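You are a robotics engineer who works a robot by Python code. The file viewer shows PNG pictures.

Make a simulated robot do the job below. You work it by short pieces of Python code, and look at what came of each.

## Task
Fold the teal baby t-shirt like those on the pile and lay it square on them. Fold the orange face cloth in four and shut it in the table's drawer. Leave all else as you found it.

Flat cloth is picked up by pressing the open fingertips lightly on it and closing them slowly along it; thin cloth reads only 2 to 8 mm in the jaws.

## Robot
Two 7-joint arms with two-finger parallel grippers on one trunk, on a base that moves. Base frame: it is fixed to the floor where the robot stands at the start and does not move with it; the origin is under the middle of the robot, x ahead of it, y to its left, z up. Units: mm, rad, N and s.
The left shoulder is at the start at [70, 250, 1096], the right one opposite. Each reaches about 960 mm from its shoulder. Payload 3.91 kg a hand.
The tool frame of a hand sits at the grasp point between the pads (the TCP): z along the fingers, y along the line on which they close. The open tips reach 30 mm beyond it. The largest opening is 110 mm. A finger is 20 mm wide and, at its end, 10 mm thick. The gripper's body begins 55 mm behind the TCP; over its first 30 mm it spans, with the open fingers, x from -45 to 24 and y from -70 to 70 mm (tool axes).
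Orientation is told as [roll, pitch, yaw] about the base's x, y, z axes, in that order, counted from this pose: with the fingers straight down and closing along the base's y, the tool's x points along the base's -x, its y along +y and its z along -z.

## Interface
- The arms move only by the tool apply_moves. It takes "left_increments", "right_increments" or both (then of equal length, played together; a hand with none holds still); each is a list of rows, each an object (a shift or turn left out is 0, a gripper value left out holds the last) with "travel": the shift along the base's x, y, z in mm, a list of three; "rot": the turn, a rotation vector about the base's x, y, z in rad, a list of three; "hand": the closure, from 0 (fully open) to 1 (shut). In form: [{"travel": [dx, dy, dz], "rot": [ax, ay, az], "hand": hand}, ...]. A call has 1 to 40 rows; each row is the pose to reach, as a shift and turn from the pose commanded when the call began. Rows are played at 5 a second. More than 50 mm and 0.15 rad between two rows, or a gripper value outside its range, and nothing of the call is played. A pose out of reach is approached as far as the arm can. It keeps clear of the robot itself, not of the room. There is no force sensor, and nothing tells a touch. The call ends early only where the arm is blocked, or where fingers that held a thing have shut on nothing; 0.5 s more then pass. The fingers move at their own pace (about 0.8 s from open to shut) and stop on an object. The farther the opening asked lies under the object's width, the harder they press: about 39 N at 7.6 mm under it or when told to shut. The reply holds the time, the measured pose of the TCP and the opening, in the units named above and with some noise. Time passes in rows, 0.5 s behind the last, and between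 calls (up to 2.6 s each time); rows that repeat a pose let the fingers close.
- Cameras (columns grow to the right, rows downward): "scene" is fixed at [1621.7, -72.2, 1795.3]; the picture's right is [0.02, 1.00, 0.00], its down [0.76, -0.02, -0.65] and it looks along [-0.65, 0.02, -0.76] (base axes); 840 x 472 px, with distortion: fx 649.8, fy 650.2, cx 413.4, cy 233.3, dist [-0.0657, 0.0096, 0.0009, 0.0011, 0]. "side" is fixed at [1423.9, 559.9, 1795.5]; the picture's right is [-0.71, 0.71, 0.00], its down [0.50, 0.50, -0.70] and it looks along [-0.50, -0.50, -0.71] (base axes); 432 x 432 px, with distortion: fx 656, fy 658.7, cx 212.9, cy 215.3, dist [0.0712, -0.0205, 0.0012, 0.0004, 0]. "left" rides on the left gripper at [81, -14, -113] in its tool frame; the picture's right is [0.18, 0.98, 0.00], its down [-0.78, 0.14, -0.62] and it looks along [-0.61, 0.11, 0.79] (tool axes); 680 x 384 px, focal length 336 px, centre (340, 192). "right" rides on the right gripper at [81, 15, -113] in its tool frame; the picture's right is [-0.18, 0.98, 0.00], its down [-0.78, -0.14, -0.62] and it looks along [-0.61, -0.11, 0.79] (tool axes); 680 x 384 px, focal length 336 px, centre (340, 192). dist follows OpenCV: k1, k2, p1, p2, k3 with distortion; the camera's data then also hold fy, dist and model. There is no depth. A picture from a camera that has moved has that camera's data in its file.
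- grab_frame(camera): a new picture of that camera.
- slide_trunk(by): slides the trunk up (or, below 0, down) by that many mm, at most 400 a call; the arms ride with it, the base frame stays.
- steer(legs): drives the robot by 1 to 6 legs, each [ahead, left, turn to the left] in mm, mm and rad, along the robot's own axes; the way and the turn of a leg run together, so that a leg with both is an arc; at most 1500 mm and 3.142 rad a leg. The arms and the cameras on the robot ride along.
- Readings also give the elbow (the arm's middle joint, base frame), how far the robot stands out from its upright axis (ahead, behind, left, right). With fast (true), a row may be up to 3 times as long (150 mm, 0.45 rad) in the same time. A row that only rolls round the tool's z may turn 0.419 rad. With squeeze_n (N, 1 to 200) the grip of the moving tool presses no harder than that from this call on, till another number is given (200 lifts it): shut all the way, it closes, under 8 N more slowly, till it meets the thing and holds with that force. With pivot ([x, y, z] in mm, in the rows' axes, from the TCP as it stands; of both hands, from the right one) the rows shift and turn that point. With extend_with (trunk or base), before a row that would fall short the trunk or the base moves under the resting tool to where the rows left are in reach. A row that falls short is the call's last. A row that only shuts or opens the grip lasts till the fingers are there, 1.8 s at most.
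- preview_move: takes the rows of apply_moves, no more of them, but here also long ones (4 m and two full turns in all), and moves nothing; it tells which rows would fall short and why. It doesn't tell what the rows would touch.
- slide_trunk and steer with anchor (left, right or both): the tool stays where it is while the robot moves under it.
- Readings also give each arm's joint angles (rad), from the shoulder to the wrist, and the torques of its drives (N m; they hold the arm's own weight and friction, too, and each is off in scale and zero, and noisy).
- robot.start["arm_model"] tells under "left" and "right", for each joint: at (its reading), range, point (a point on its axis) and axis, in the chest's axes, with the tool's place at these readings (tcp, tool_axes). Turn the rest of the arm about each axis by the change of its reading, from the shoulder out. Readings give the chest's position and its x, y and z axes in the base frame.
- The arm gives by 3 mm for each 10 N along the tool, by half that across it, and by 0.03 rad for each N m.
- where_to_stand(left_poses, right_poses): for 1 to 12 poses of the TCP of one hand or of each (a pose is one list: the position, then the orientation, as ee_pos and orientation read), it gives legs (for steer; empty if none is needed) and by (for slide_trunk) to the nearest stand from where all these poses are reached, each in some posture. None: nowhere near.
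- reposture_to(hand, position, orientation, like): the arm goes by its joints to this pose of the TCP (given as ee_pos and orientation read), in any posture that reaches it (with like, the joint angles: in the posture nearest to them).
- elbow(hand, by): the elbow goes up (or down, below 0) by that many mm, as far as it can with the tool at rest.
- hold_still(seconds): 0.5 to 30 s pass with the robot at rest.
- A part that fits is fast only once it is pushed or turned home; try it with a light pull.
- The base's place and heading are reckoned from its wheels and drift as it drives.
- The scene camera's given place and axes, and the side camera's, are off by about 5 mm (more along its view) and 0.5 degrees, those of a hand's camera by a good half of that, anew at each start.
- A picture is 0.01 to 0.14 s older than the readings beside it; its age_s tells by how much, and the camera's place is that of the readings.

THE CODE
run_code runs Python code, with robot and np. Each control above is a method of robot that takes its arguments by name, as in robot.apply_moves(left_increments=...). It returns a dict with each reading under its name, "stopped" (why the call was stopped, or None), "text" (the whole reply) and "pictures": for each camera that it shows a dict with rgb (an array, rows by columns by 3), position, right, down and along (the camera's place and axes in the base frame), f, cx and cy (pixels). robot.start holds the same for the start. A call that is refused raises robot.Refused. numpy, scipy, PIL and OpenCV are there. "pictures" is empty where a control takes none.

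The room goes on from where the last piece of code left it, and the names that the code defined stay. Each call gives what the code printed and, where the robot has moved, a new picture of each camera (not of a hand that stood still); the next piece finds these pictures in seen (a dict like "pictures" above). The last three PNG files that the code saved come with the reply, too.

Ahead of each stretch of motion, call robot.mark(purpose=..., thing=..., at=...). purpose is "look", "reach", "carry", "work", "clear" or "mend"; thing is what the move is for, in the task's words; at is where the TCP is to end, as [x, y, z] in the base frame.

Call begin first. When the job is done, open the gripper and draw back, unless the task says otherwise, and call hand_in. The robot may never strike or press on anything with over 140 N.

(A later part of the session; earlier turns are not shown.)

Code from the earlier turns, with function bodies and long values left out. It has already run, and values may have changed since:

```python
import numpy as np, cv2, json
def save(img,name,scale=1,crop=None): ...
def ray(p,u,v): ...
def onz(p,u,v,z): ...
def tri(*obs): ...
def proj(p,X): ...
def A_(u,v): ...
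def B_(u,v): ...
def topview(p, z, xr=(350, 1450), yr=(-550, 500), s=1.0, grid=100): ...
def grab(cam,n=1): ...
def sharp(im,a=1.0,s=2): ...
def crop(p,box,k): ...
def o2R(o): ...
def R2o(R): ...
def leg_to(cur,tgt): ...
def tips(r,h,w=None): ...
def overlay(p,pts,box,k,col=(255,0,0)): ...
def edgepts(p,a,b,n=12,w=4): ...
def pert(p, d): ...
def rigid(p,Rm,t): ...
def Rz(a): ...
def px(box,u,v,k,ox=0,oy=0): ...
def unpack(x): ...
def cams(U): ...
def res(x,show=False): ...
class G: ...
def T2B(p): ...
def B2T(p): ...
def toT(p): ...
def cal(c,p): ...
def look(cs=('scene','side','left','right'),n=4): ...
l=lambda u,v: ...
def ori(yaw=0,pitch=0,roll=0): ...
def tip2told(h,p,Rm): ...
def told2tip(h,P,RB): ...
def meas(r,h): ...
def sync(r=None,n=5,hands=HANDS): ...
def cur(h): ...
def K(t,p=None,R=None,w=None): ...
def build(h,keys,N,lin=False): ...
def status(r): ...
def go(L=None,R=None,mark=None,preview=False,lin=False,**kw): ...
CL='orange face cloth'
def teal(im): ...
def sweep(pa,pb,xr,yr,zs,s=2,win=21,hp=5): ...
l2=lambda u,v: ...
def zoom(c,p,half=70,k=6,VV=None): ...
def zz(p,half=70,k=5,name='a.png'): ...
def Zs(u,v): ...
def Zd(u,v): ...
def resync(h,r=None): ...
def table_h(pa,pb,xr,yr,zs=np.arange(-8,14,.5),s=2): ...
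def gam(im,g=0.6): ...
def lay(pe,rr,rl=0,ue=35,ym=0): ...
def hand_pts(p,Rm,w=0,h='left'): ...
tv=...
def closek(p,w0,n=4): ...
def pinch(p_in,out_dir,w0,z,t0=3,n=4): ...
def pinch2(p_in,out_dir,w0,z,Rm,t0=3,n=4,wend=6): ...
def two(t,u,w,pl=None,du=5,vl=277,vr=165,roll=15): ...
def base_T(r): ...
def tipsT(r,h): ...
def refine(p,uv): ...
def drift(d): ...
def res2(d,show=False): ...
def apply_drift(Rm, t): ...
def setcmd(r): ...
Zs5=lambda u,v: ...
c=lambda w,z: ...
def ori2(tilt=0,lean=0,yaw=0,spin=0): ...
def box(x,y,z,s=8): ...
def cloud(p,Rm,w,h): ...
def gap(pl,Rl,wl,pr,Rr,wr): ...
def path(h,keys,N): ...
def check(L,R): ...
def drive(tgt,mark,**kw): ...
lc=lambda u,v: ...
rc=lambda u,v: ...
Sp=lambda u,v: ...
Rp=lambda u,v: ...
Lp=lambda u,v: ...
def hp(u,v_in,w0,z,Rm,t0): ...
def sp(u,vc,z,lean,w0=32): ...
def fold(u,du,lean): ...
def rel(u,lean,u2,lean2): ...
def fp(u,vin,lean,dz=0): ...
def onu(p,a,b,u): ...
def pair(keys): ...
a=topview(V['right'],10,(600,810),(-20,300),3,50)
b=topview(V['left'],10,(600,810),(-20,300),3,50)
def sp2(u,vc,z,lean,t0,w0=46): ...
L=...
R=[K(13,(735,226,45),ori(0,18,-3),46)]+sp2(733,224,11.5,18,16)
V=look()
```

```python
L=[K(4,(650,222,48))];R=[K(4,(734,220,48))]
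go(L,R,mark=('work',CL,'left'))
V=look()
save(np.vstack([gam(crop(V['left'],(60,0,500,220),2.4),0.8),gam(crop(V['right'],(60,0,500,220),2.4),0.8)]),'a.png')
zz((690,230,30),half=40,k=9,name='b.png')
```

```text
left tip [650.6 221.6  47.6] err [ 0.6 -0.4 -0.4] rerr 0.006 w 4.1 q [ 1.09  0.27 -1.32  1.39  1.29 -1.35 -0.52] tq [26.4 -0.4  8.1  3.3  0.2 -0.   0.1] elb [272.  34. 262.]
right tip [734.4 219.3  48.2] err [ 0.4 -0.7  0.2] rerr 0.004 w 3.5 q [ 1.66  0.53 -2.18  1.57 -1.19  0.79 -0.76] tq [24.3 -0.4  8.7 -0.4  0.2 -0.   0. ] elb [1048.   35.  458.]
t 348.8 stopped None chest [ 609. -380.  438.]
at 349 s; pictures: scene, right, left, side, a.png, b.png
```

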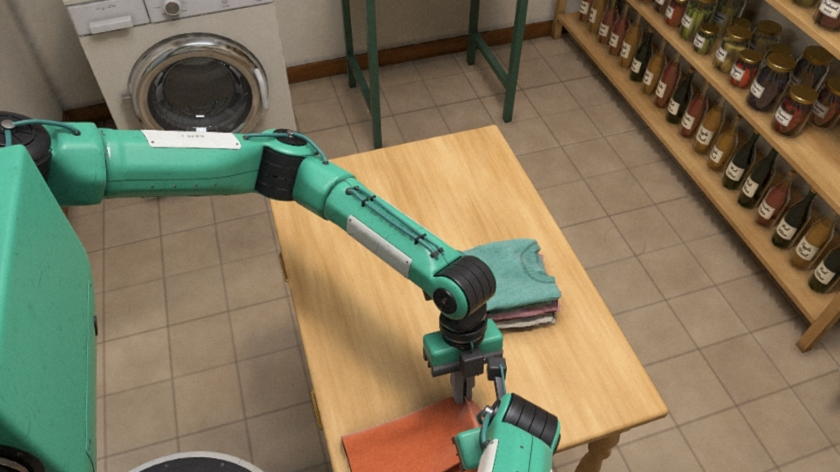

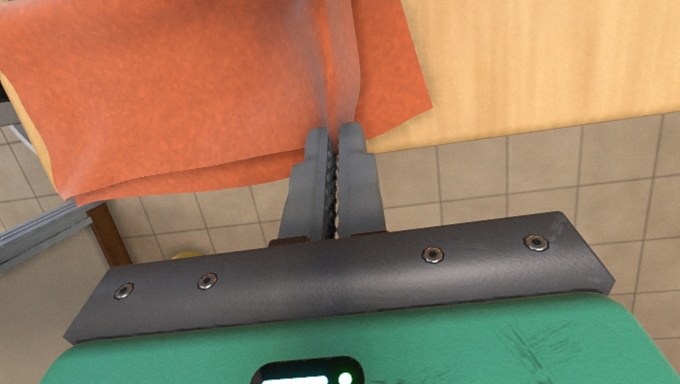

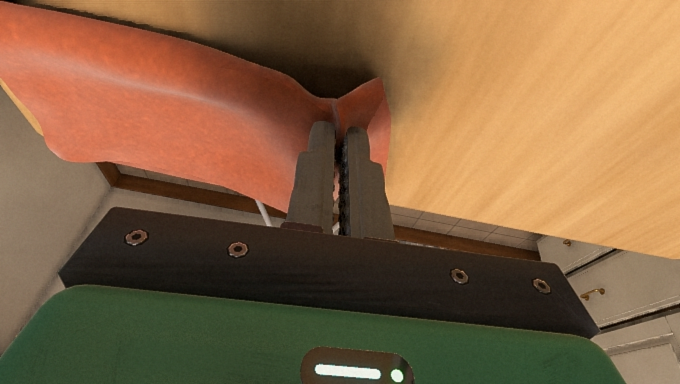

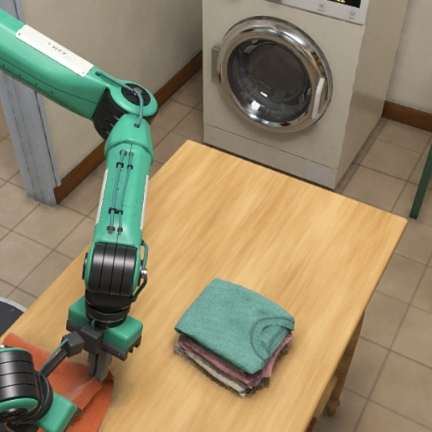

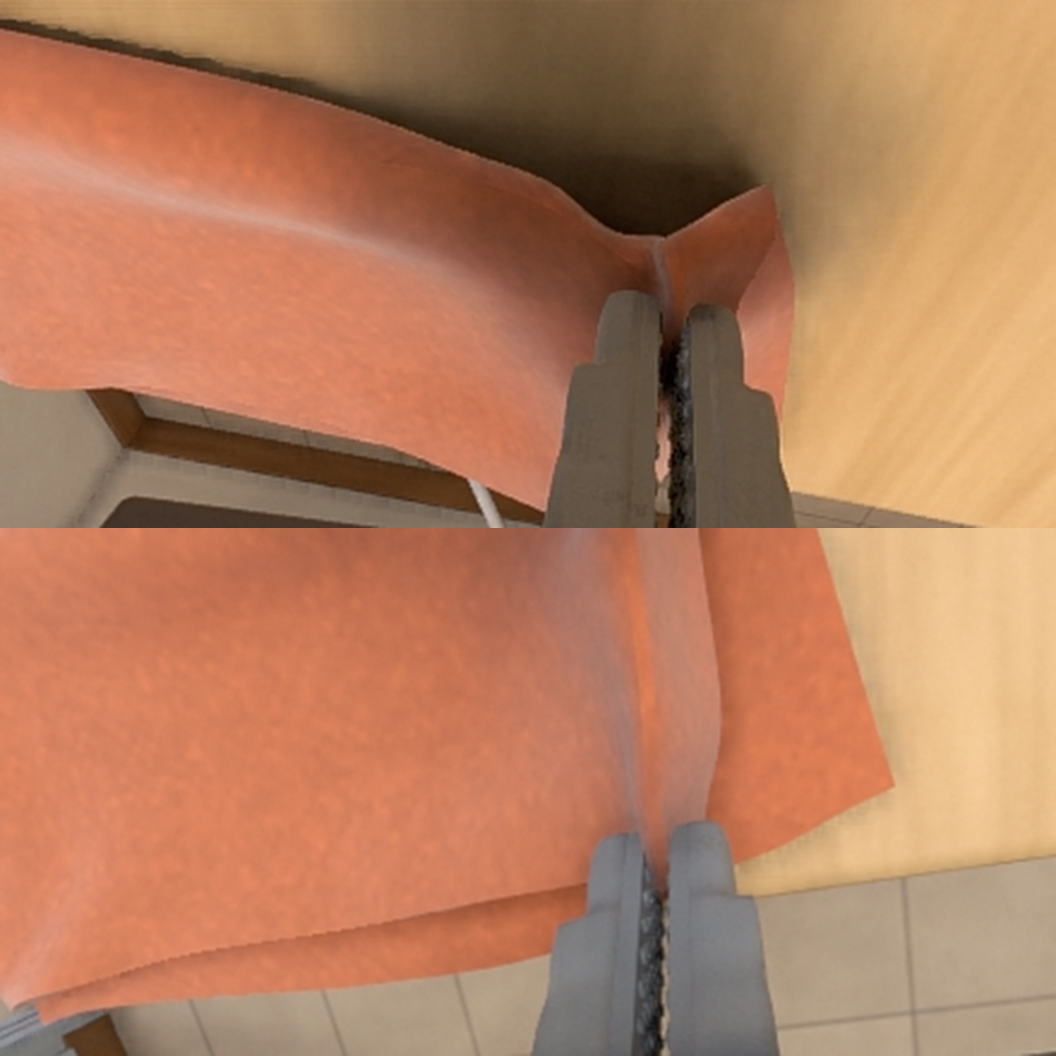

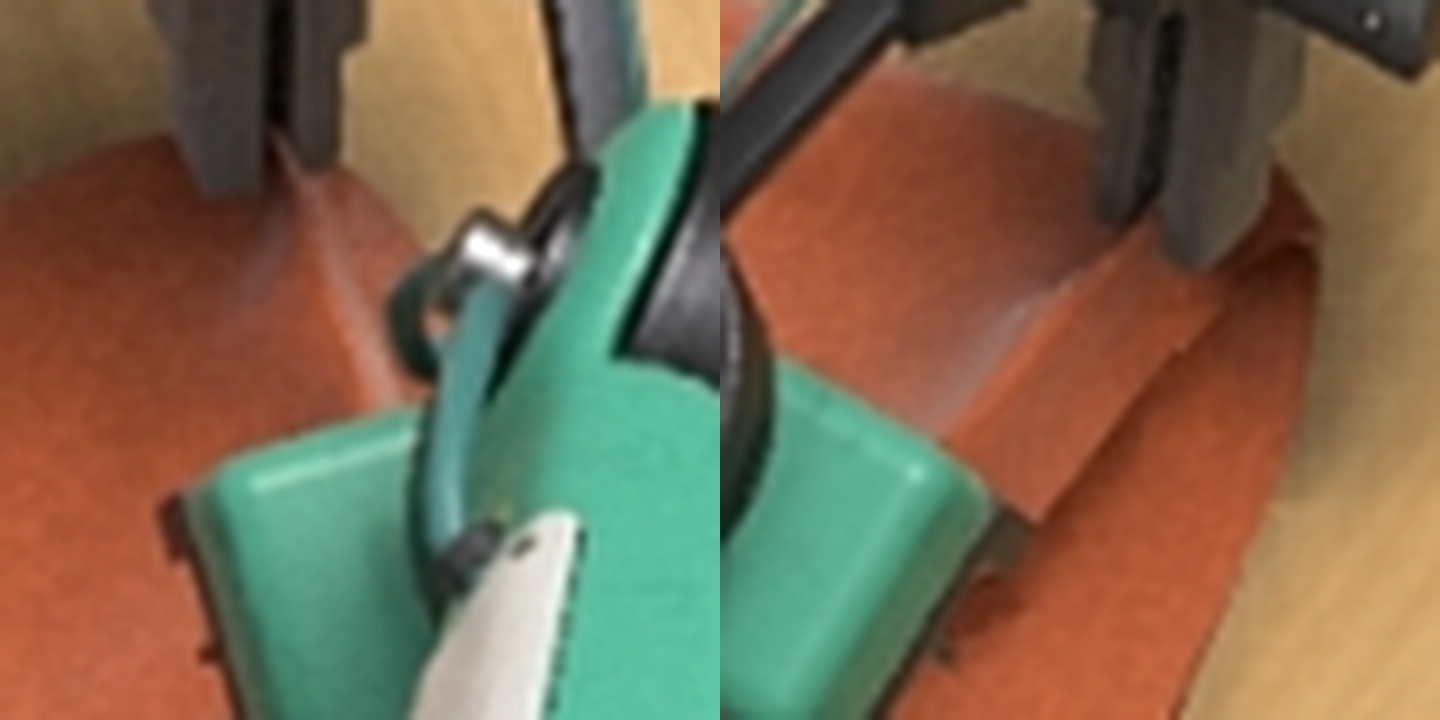

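```python
print('bottom far corner',onz(V['right'],432,106,7).round(1),onz(V['right'],400,3,8).round(1),'bottom right edge',[onz(V['right'],*q,7).round(1) for q in [(370,138),(280,183),(180,196),(80,205)]])
print('top near corner',onz(V['right'],65,200,14).round(1),'top right edge',[onz(V['right'],*q,z).round(1) for q,z in [((150,176),13),((250,158),22),((300,152),35)]])
print('top far edge',[onz(V['right'],*q,35).round(1) for q in [(352,3),(360,80)]])
print('table end',[onz(V['right'],*q,3.5).round(1) for q in [(440,144),(660,114),(30,160),(3,80)]])
tv(('scene','right'),z=10,xr=(600,800),yr=(-20,300),s=2.4,name='c.png')
```

```text
bottom far corner [730.  269.8   7. ] [675.9 257.7   8. ] bottom right edge [array([742.9, 232.9,   7. ]), array([763.3, 171.9,   7. ]), array([763.2, 100.8,   7. ]), array([760.2,  23.4,   7. ])]
top near corner [753.2  21.7  14. ] top right edge [array([745.3,  89.5,  13. ]), array([741.2, 163.1,  22. ]), array([739.1, 196.8,  35. ])]
top far edge [array([675.6, 234.8,  35. ]), array([708.5, 233.5,  35. ])]
table end [array([753.3, 273.2,   3.5]), array([753.6, 388.9,   3.5]), array([724.1,  -2.5,   3.5]), array([672.1,   6.8,   3.5])]
at 349 s; pictures: c.png
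```

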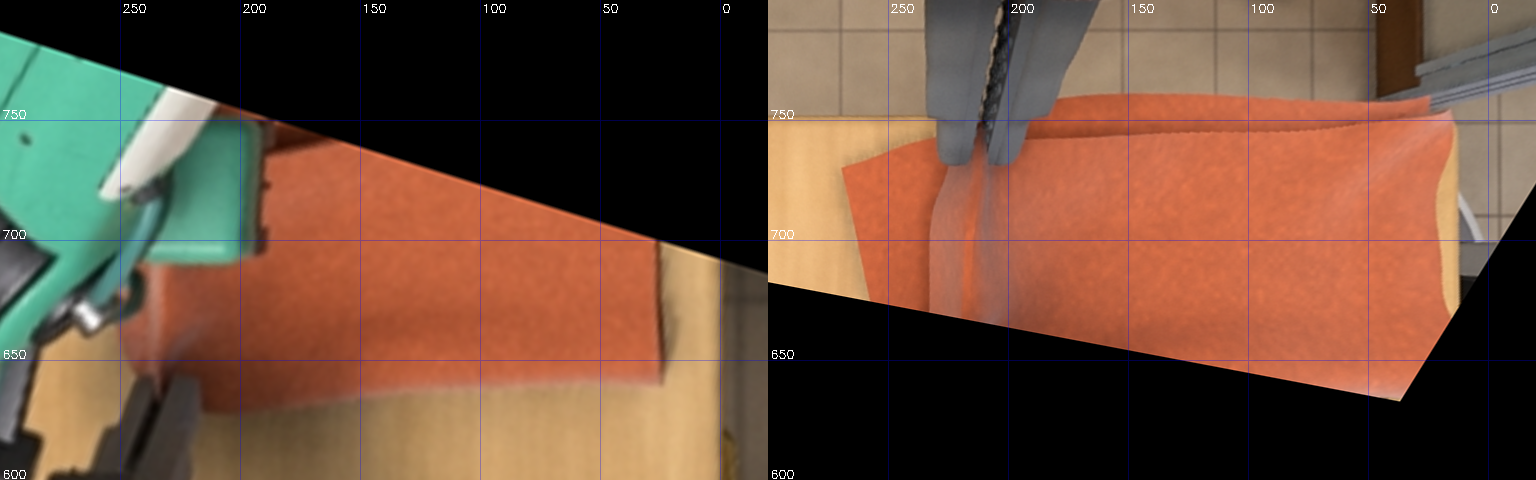

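```python
L=[K(4,(650,223,18))]
R=[K(4,(734,221,19),w=0),K(6,(734,223,21),w=30),K(9,(732,240,52),ori(0,18,-8),42)]
if check(L,R): go(L,R,mark=('mend',CL,'right'))
V=look()
save(np.vstack([gam(crop(V['left'],(60,0,500,220),2.4),0.8),gam(crop(V['right'],(60,0,500,220),2.4),0.8)]),'a.png')
tv(('scene','right'),z=10,xr=(600,800),yr=(-20,300),s=2.4,name='c.png')
```

```text
min gap 27.2 at row 9
{'left': array([10.318,  0.   ]), 'right': array([16.643,  0.01 ])}
every row is in reach
left tip [650.2 222.8  18.4] err [ 0.2 -0.2  0.4] rerr 0.005 w 4.1 q [ 1.06  0.26 -1.34  1.35  1.26 -1.32 -0.55] tq [24.5 -0.2  8.3  2.6  0.1  0.2  0.2] elb [277.  29. 250.]
right tip [732.2 239.9  52.3] err [ 0.2 -0.1  0.3] rerr 0.005 w 42.1 q [ 1.61  0.5  -2.11  1.43 -1.08  0.93 -0.87] tq [24.6 -0.2  8.6 -0.3  0.2 -0.2 -0. ] elb [1036.   42.  442.]
t 351.1 stopped None chest [ 609. -380.  438.]
at 351 s; pictures: scene, right, left, side, a.png, c.png
```

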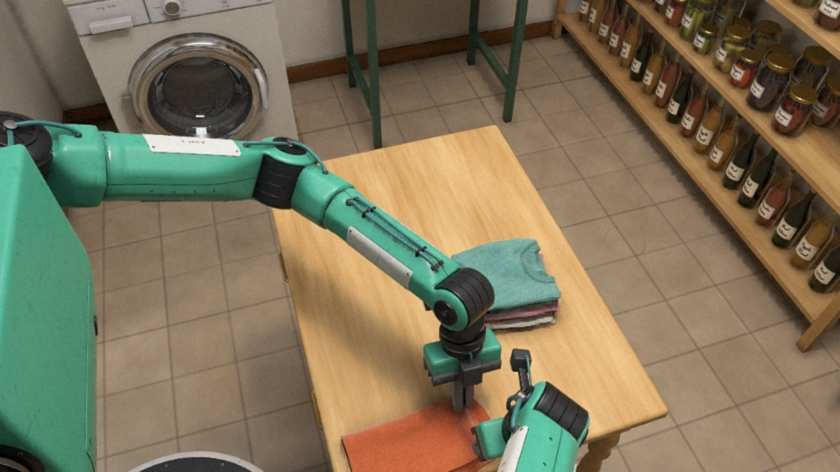

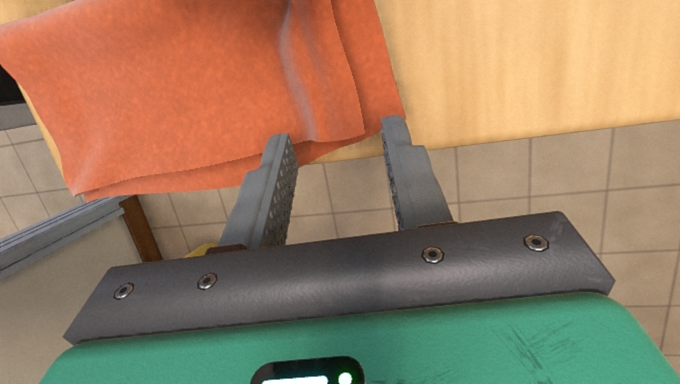

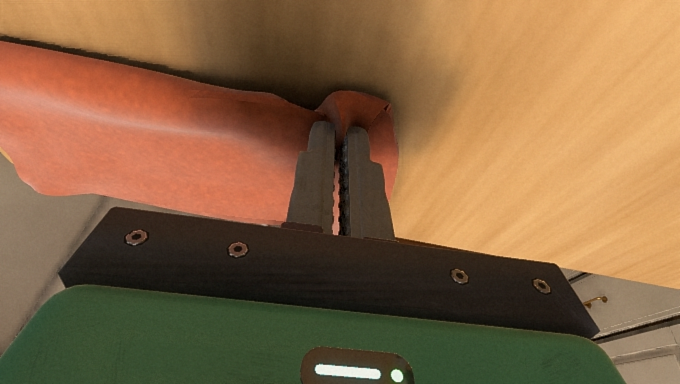

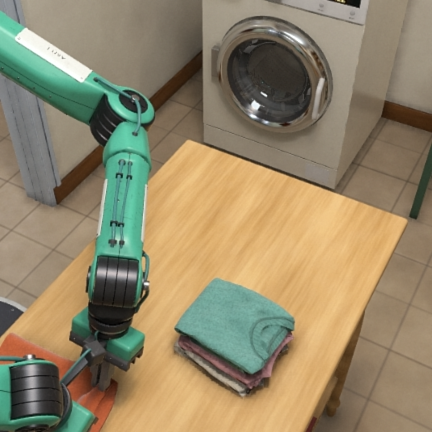

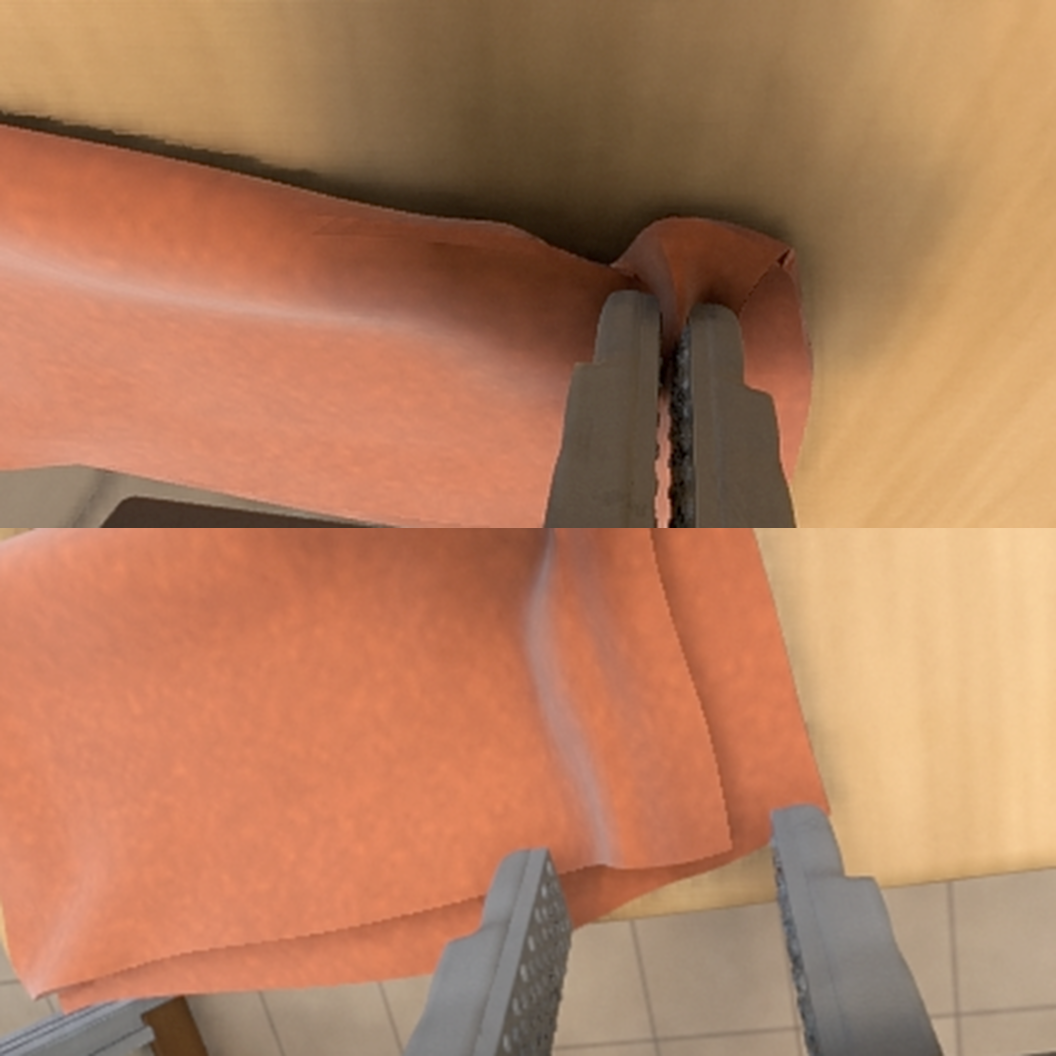

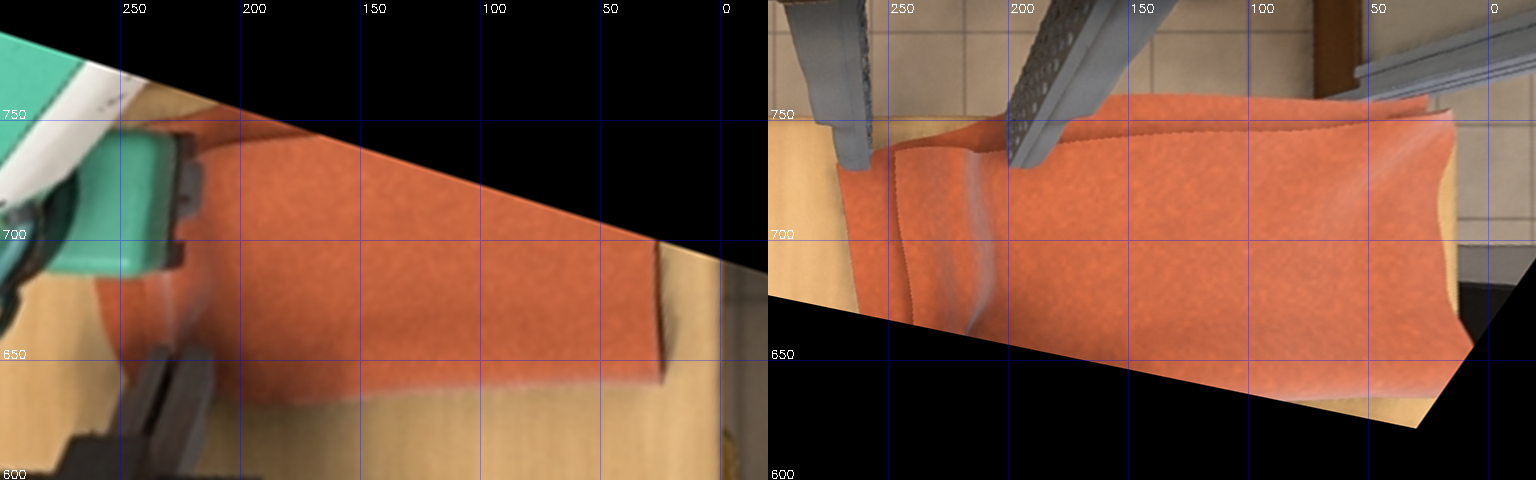

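```python
u=722;vin=216;z=8.8
R=[K(t,(u,vin+max(w,6)/2,z),ori(0,15,-tl),w) for t,w,tl in [(4,41,4.5),(5,36,5),(6,31,5.6),(7,26,6.3),(8,21,7.2),(9,16,8.2),(10,12,9),(11,0,9),(12,0,9)]]
L=[K(4,(650,223,19),ori(0,-27,-3))]
if check(L,R): go(L,R,mark=('mend',CL,'right'))
V=look()
save(np.vstack([gam(crop(V['left'],(60,0,500,220),2.4),0.8),gam(crop(V['right'],(60,0,500,220),2.4),0.8)]),'a.png')
```

```text
min gap 26.6 at row 11
{'left': array([1.269, 0.044]), 'right': array([15.262,  0.02 ])}
every row is in reach
left tip [650.1 223.3  19.6] err [0.1 0.3 0.6] rerr 0.008 w 4.1 q [ 0.99  0.31 -1.26  1.38  1.32 -1.21 -0.63] tq [24.3 -0.4  7.8  3.   0.1  0.4  0.2] elb [255.  13. 231.]
right tip [722.1 220.8  12.5] err [0.1 1.8 3.7] rerr 0.005 w 7.1 q [ 1.57  0.44 -2.16  1.42 -1.12  0.89 -0.82] tq [19.   0.2  4.8  1.1  0.2  0.4 -0. ] elb [1014.   52.  429.]
t 354.0 stopped None chest [ 608. -381.  438.]
at 354 s; pictures: scene, right, left, side, a.png
```

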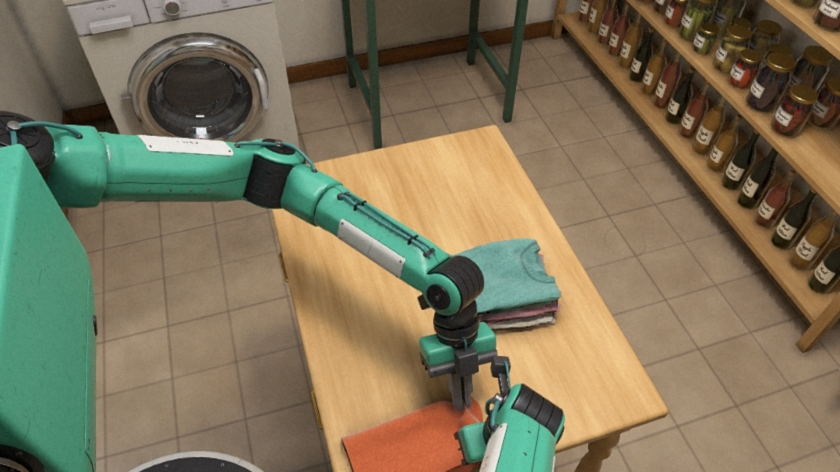

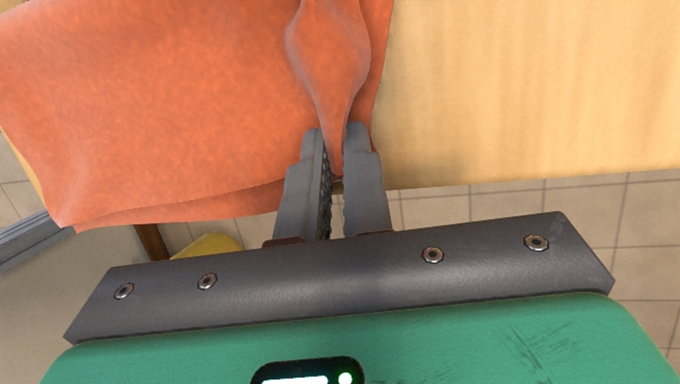

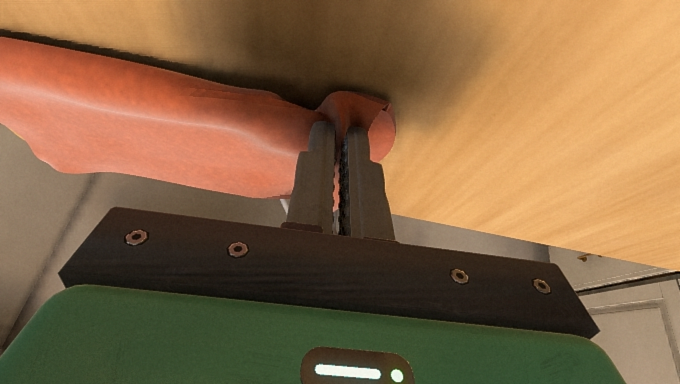

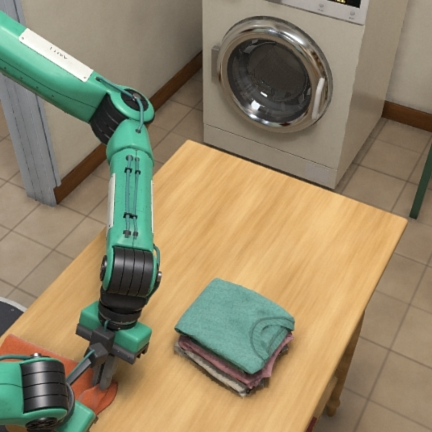

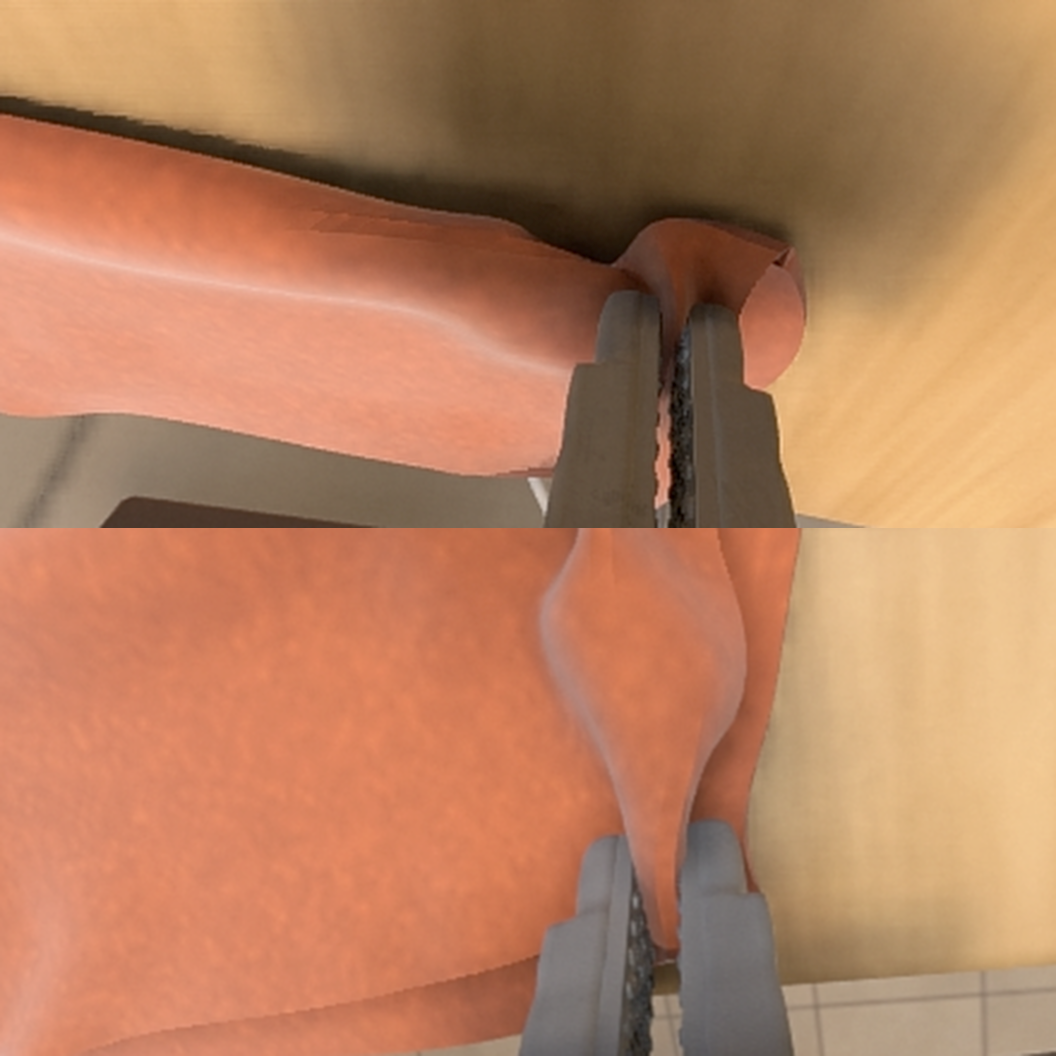

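```python
def f2(u,lean,dv):
    return [K(2,(u-4,224+dv,21)),K(6,(u-30,244+dv,28),ori(0,lean,-5)),K(9,(u-33,232+dv,54)),K(12,(u-33,200+dv,77)),K(15,(u-32,162+dv,83),ori(0,lean,4)),K(18,(u-30,122+dv,68)),K(21,(u-28,97+dv,36),ori(0,lean,14))]
L=f2(650,-21,0);R=f2(723,21,-2)
if check(L,R): go(L,R,mark=('work',CL,'left'))
V=look()
save(np.vstack([gam(V['left']['rgb'],0.8),gam(V['right']['rgb'],0.8)]),'a.png')
tv(('scene','side'),z=14,xr=(560,790),yr=(-20,310),s=2.3,name='c.png')
```

```text
min gap 29.5 at row 1
{'left': array([17.598,  0.029]), 'right': array([17.598,  0.029])}
every row is in reach
left tip [623.2  96.4  36.7] err [ 1.2 -0.6  0.7] rerr 0.004 w 3.9 q [ 0.93  0.51 -1.42  2.    0.8  -1.25 -0.16] tq [18.6  0.3  7.5  3.2 -0.2  0.4  0.2] elb [183. -24. 222.]
right tip [695.1  94.3  36.5] err [ 0.1 -0.7  0.5] rerr 0.003 w 6.9 q [ 1.55  0.66 -2.15  2.1  -2.23  0.72  0.12] tq [19.  -0.3  7.9  2.7 -0.1 -0.3 -0.1] elb [1092.    7.  419.]
t 358.6 stopped None chest [ 609. -381.  435.]
at 359 s; pictures: scene, right, left, side, a.png, c.png
```

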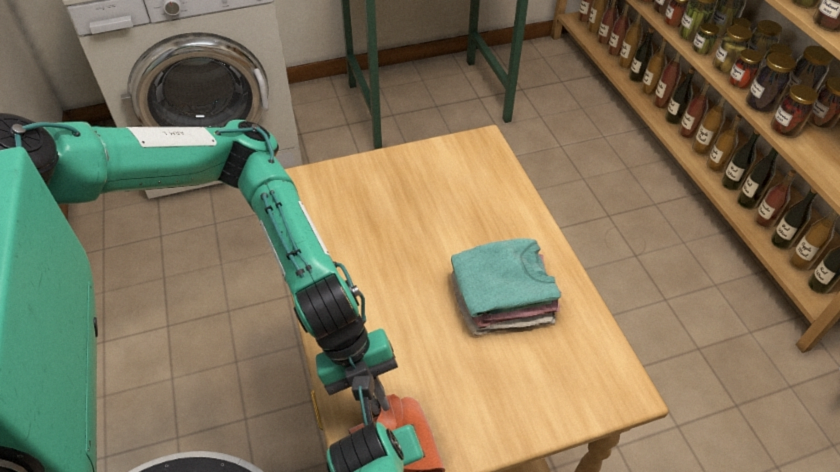

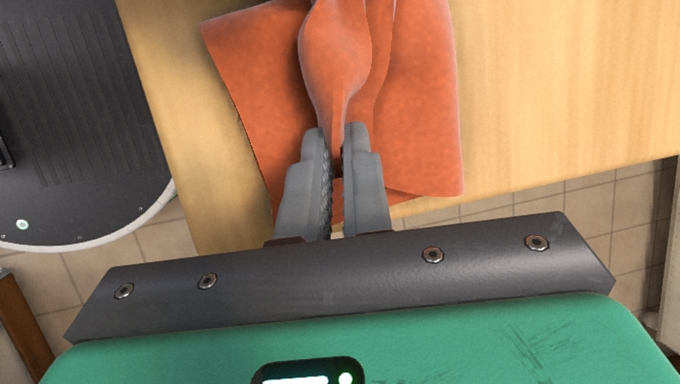

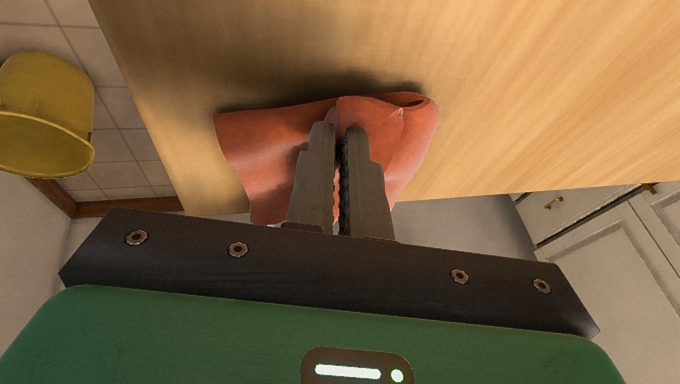

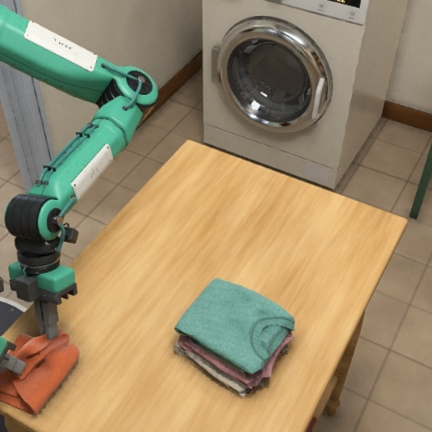

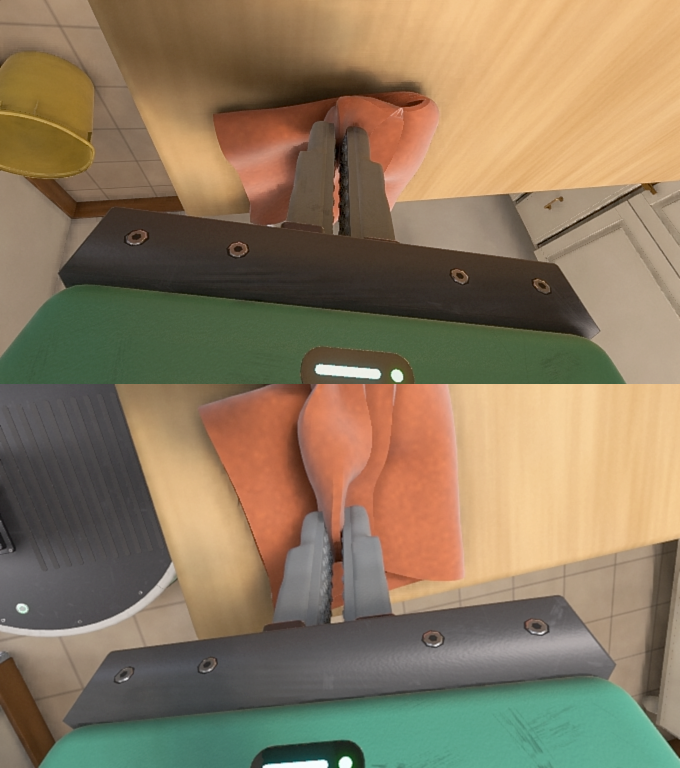

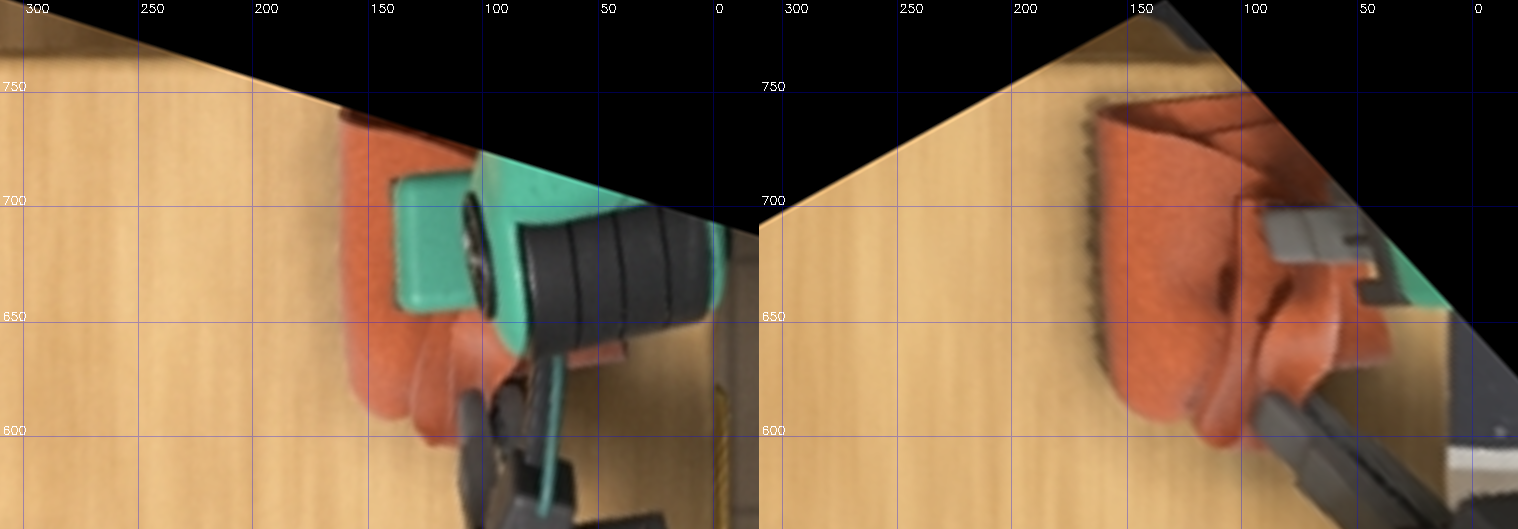

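```python
L=[K(3,(634,108,64)),K(6,(649,100,58),ori(4,-21,14)),K(9,(650,85,32))]
R=[K(3,(707,110,64)),K(6,(722,105,58),ori(4,21,14)),K(9,(723,90,32))]
if check(L,R): go(L,R,mark=('work',CL,'left'))
V=look()
save(np.vstack([gam(V['left']['rgb'],0.8),gam(V['right']['rgb'],0.8)]),'a.png')
tv(('scene','side'),z=14,xr=(560,790),yr=(-20,310),s=2.3,name='c.png')
```

```text
min gap 36.7 at row 7
{'left': array([15.256,  0.012]), 'right': array([16.027,  0.012])}
every row is in reach
left tip [650.8  84.6  32.8] err [ 0.8 -0.4  0.8] rerr 0.006 w 3.9 q [ 0.9   0.44 -1.42  1.98  0.75 -1.28 -0.06] tq [18.2  0.6  6.2  3.  -0.1  0.4  0.2] elb [210. -22. 210.]
right tip [723.3  89.7  32.2] err [ 0.3 -0.3  0.2] rerr 0.003 w 6.7 q [ 1.57  0.72 -2.2   2.12 -2.27  0.68  0.02] tq [18.   0.2  7.4  3.1 -0.3 -0.4 -0.1] elb [1113.   -8.  426.]
t 360.9 stopped None chest [ 609. -381.  439.]
at 361 s; pictures: scene, right, left, side, a.png, c.png
```

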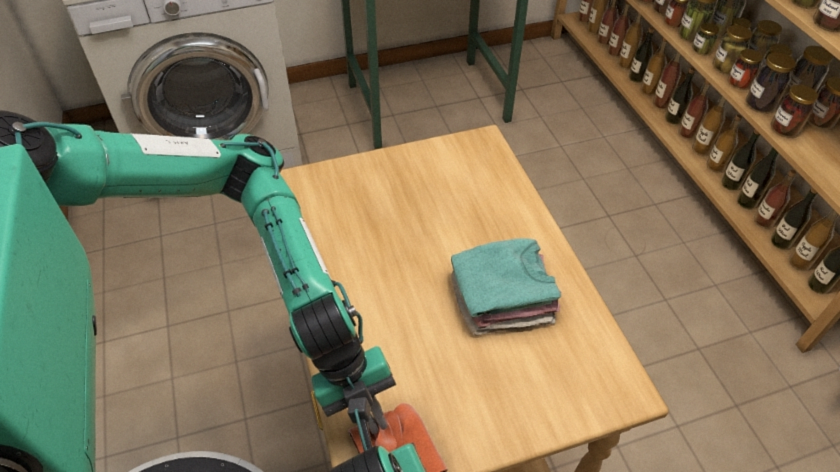

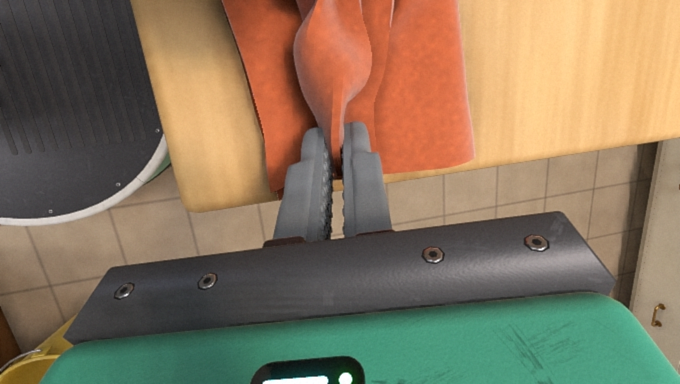

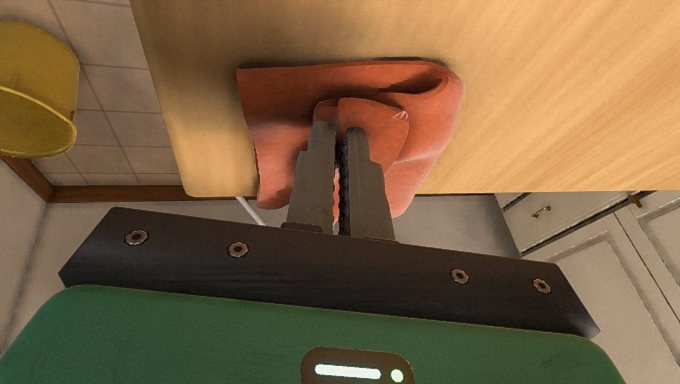

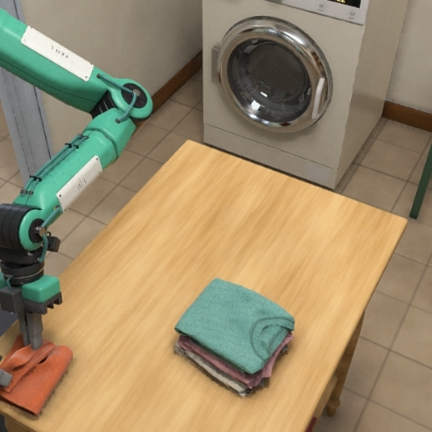

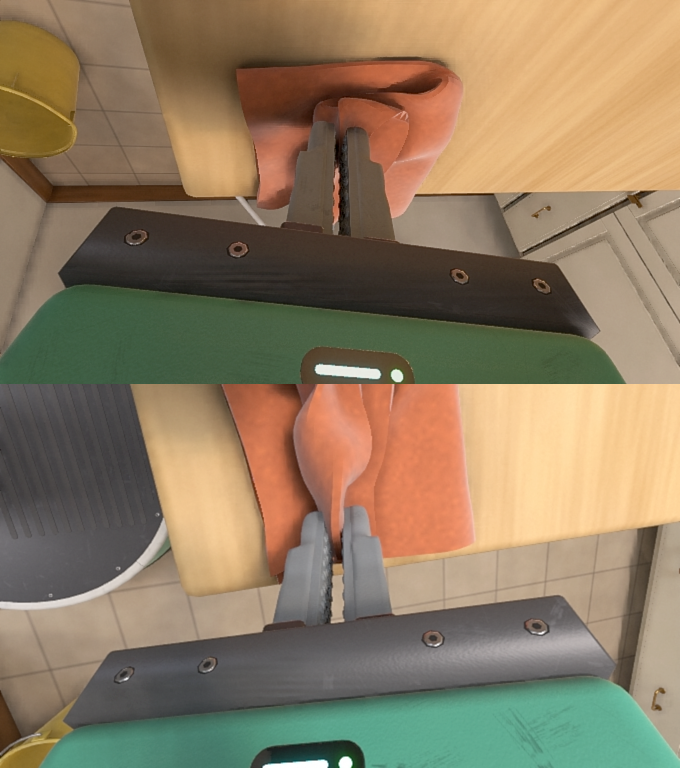

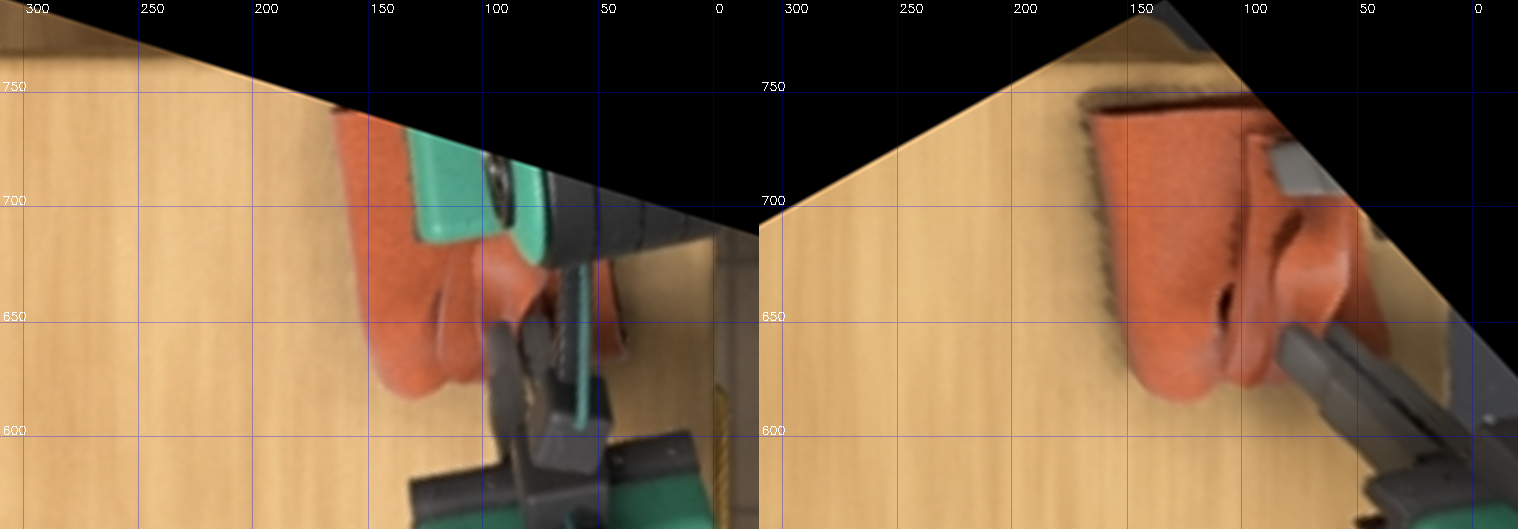

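```python
def rel2(u,v,lean,u2):
    return [K(1,(u,v,31),w=0),K(3,(u,v-5,31),w=24),K(5,(u+1,v-24,35)),K(7,(u+2,v-42,50),ori(4,lean,14)),K(12,(u2,v-40,125),ori(0,lean*.75,6))]
L=rel2(650,85,-21,625);R=rel2(723,90,21,745)
if check(L,R): go(L,R,mark=('clear',CL,'left'))
V=look()
save(np.vstack([gam(V['left']['rgb'],0.8),gam(V['right']['rgb'],0.8)]),'a.png')
tv(('scene','side'),z=18,xr=(560,790),yr=(-20,310),s=2.3,name='c.png')
```

```text
min gap 36.4 at row 8
{'left': array([21.595,  0.033]), 'right': array([20.92 ,  0.039])}
every row is in reach
left tip [625.7  44.9 125.8] err [ 0.7 -0.1  0.8] rerr 0.003 w 23.7 q [ 1.04  0.44 -1.33  2.14  1.05 -1.54 -0.01] tq [19.7 -0.2  7.7  2.7 -0.2  0.3  0.2] elb [206.   8. 255.]
right tip [746.4  49.9 124.3] err [ 1.4 -0.1 -0.7] rerr 0.004 w 23.7 q [ 1.79  0.8  -2.15  2.28 -1.83  0.87 -0.07] tq [16.9 -1.6  8.1  1.4 -0.2 -0.4  0. ] elb [1135.  -32.  490.]
t 364.5 stopped None chest [ 609. -381.  438.]
at 364 s; pictures: scene, right, left, side, a.png, c.png
```

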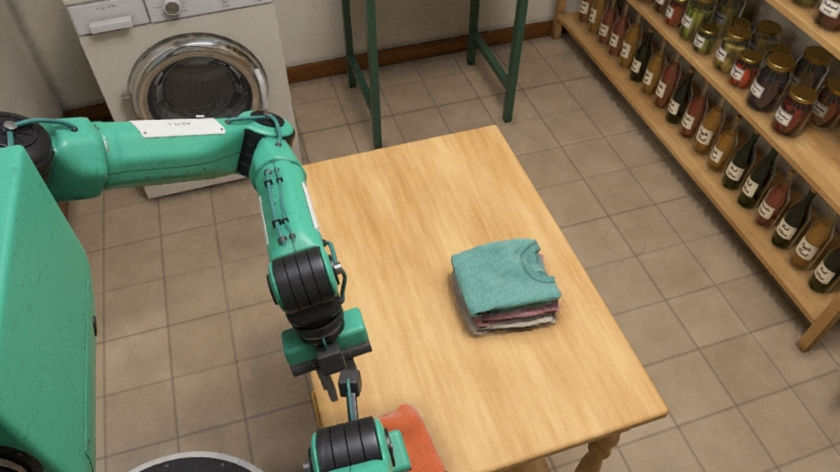

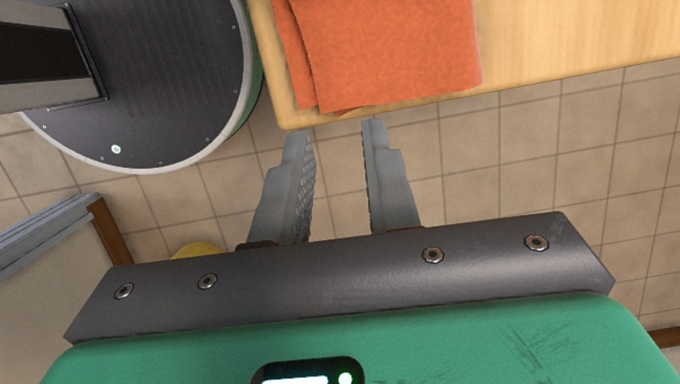

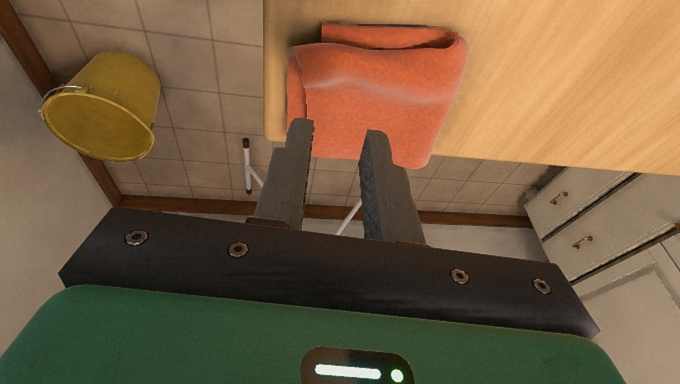

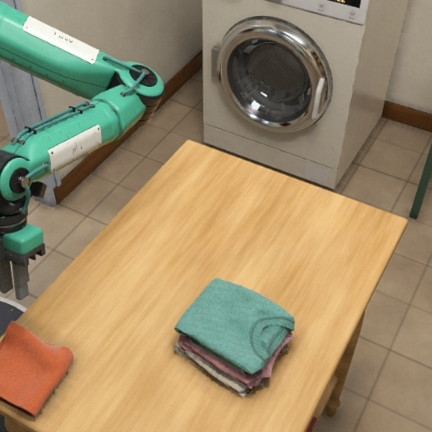

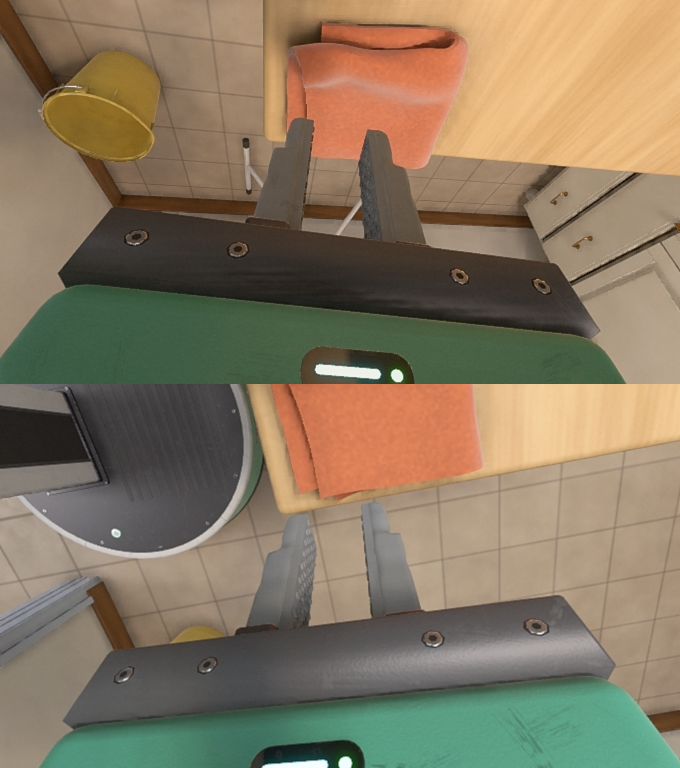

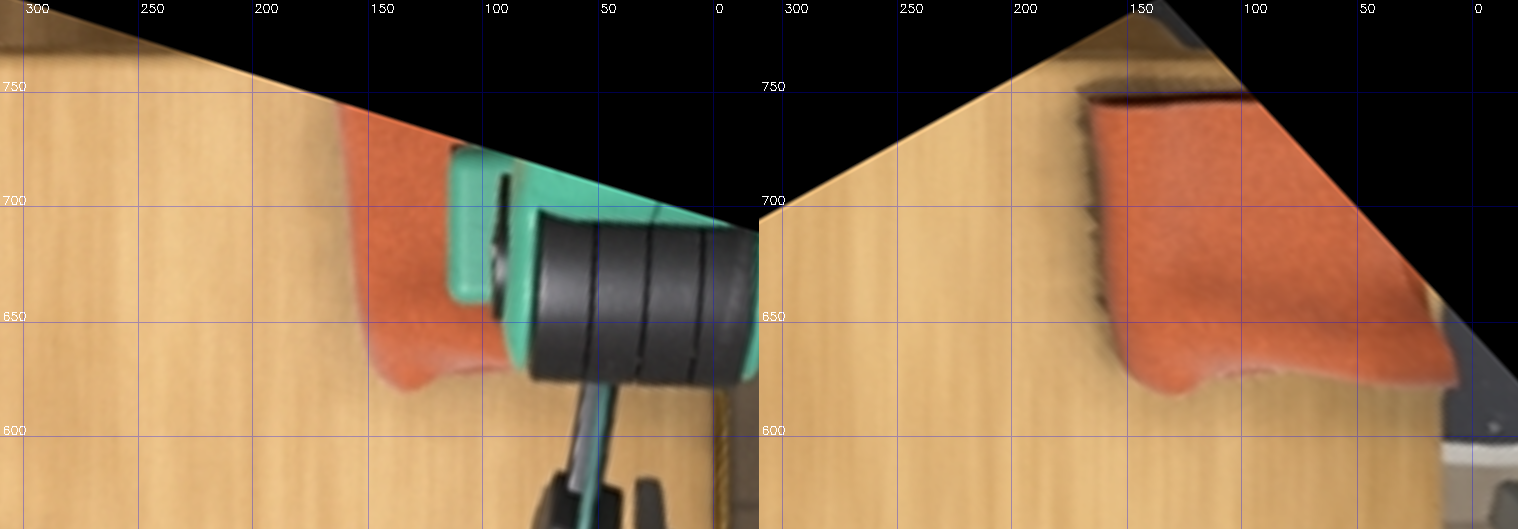

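```python
print('top corners',onz(V['right'],319,113,16).round(1),onz(V['right'],298,108,13).round(1),'left end',tri((V['left'],289,50),(V['side'],11,321)),'bottom left',onz(V['left'],321,24,7).round(1),'fold',tri((V['right'],481,82),(V['side'],37,415)),tri((V['left'],466,42),(V['side'],72,352)))
b=base_T(G.r);robot.mark(purpose='reach',thing="the table's drawer",at=[float(round(x)) for x in np.array(G.r['left_ee_pos'])+Rz(G.th)@np.array([10,-95,0])])
r=robot.steer(legs=[leg_to(b,(620,-484,1.571))],anchor='right');G.r=r;G.head=r['robot x, y, heading'][2];setcmd(r);status(r);print('base',base_T(r),r.get('cut short'))
L=[K(12,(540,-125,15),ori(0,-8,45),50)]
if check(L,None): go(L,None,mark=('reach',"the table's drawer",'left'))
V=look()
save(gam(V['left']['rgb'],0.7),'a.png')
```

```text
top corners [746.   39.7  16. ] [739.7  24.3  13. ] left end (array([634. ,  20.5,  39. ]), [0.8, 0.8]) bottom left [631.5  41.1   7. ] fold (array([743.8, 167.2,  17.3]), [2.0, 2.0]) (array([622.9, 144. ,  19.1]), [0.0, 0.0])
left tip [636.1 -52.3 125.7] err [0. 0. 0.] rerr 0.0 w 23.7 q [ 1.04  0.44 -1.33  2.14  1.05 -1.54 -0.01] tq [19.8  0.7  7.9  2.4 -0.2  0.1  0.2] elb [217. -89. 254.]
right tip [747.2  48.7 124.8] err [0. 0. 0.] rerr 0.0 w 23.7 q [ 1.77  0.71 -2.09  2.   -1.61  0.86 -0.33] tq [19.6 -1.7  9.2  0.3  0.  -0.3 -0.1] elb [1118. -103.  489.]
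t 367.4 stopped None chest [ 620. -478.  436.]
base [ 619.2243 -479.7635    1.5682] None
min gap 73.8 at row 1
{'left': array([21.253,  0.058])}
every row is in reach
left tip [ 539.9 -124.9   14.8] err [-0.1  0.1 -0.2] rerr 0.005 w 50.8 q [ 0.76  0.62 -1.88  2.37 -0.24 -1.64  0.22] tq [11.1  2.   4.6  6.1 -0.5 -0.1  0.2] elb [ 155. -184.  187.]
right tip [746.7  48.8 124.7] err [-0.5  0.1 -0.1] rerr 0.001 w 23.7 q [ 1.77  0.71 -2.09  2.   -1.6   0.86 -0.33] tq [20.4 -1.2  9.1  0.7 -0.  -0.3 -0. ] elb [1118. -103.  488.]
t 370.5 stopped None chest [ 620. -478.  436.]
at 371 s; pictures: scene, left, side, a.png
```

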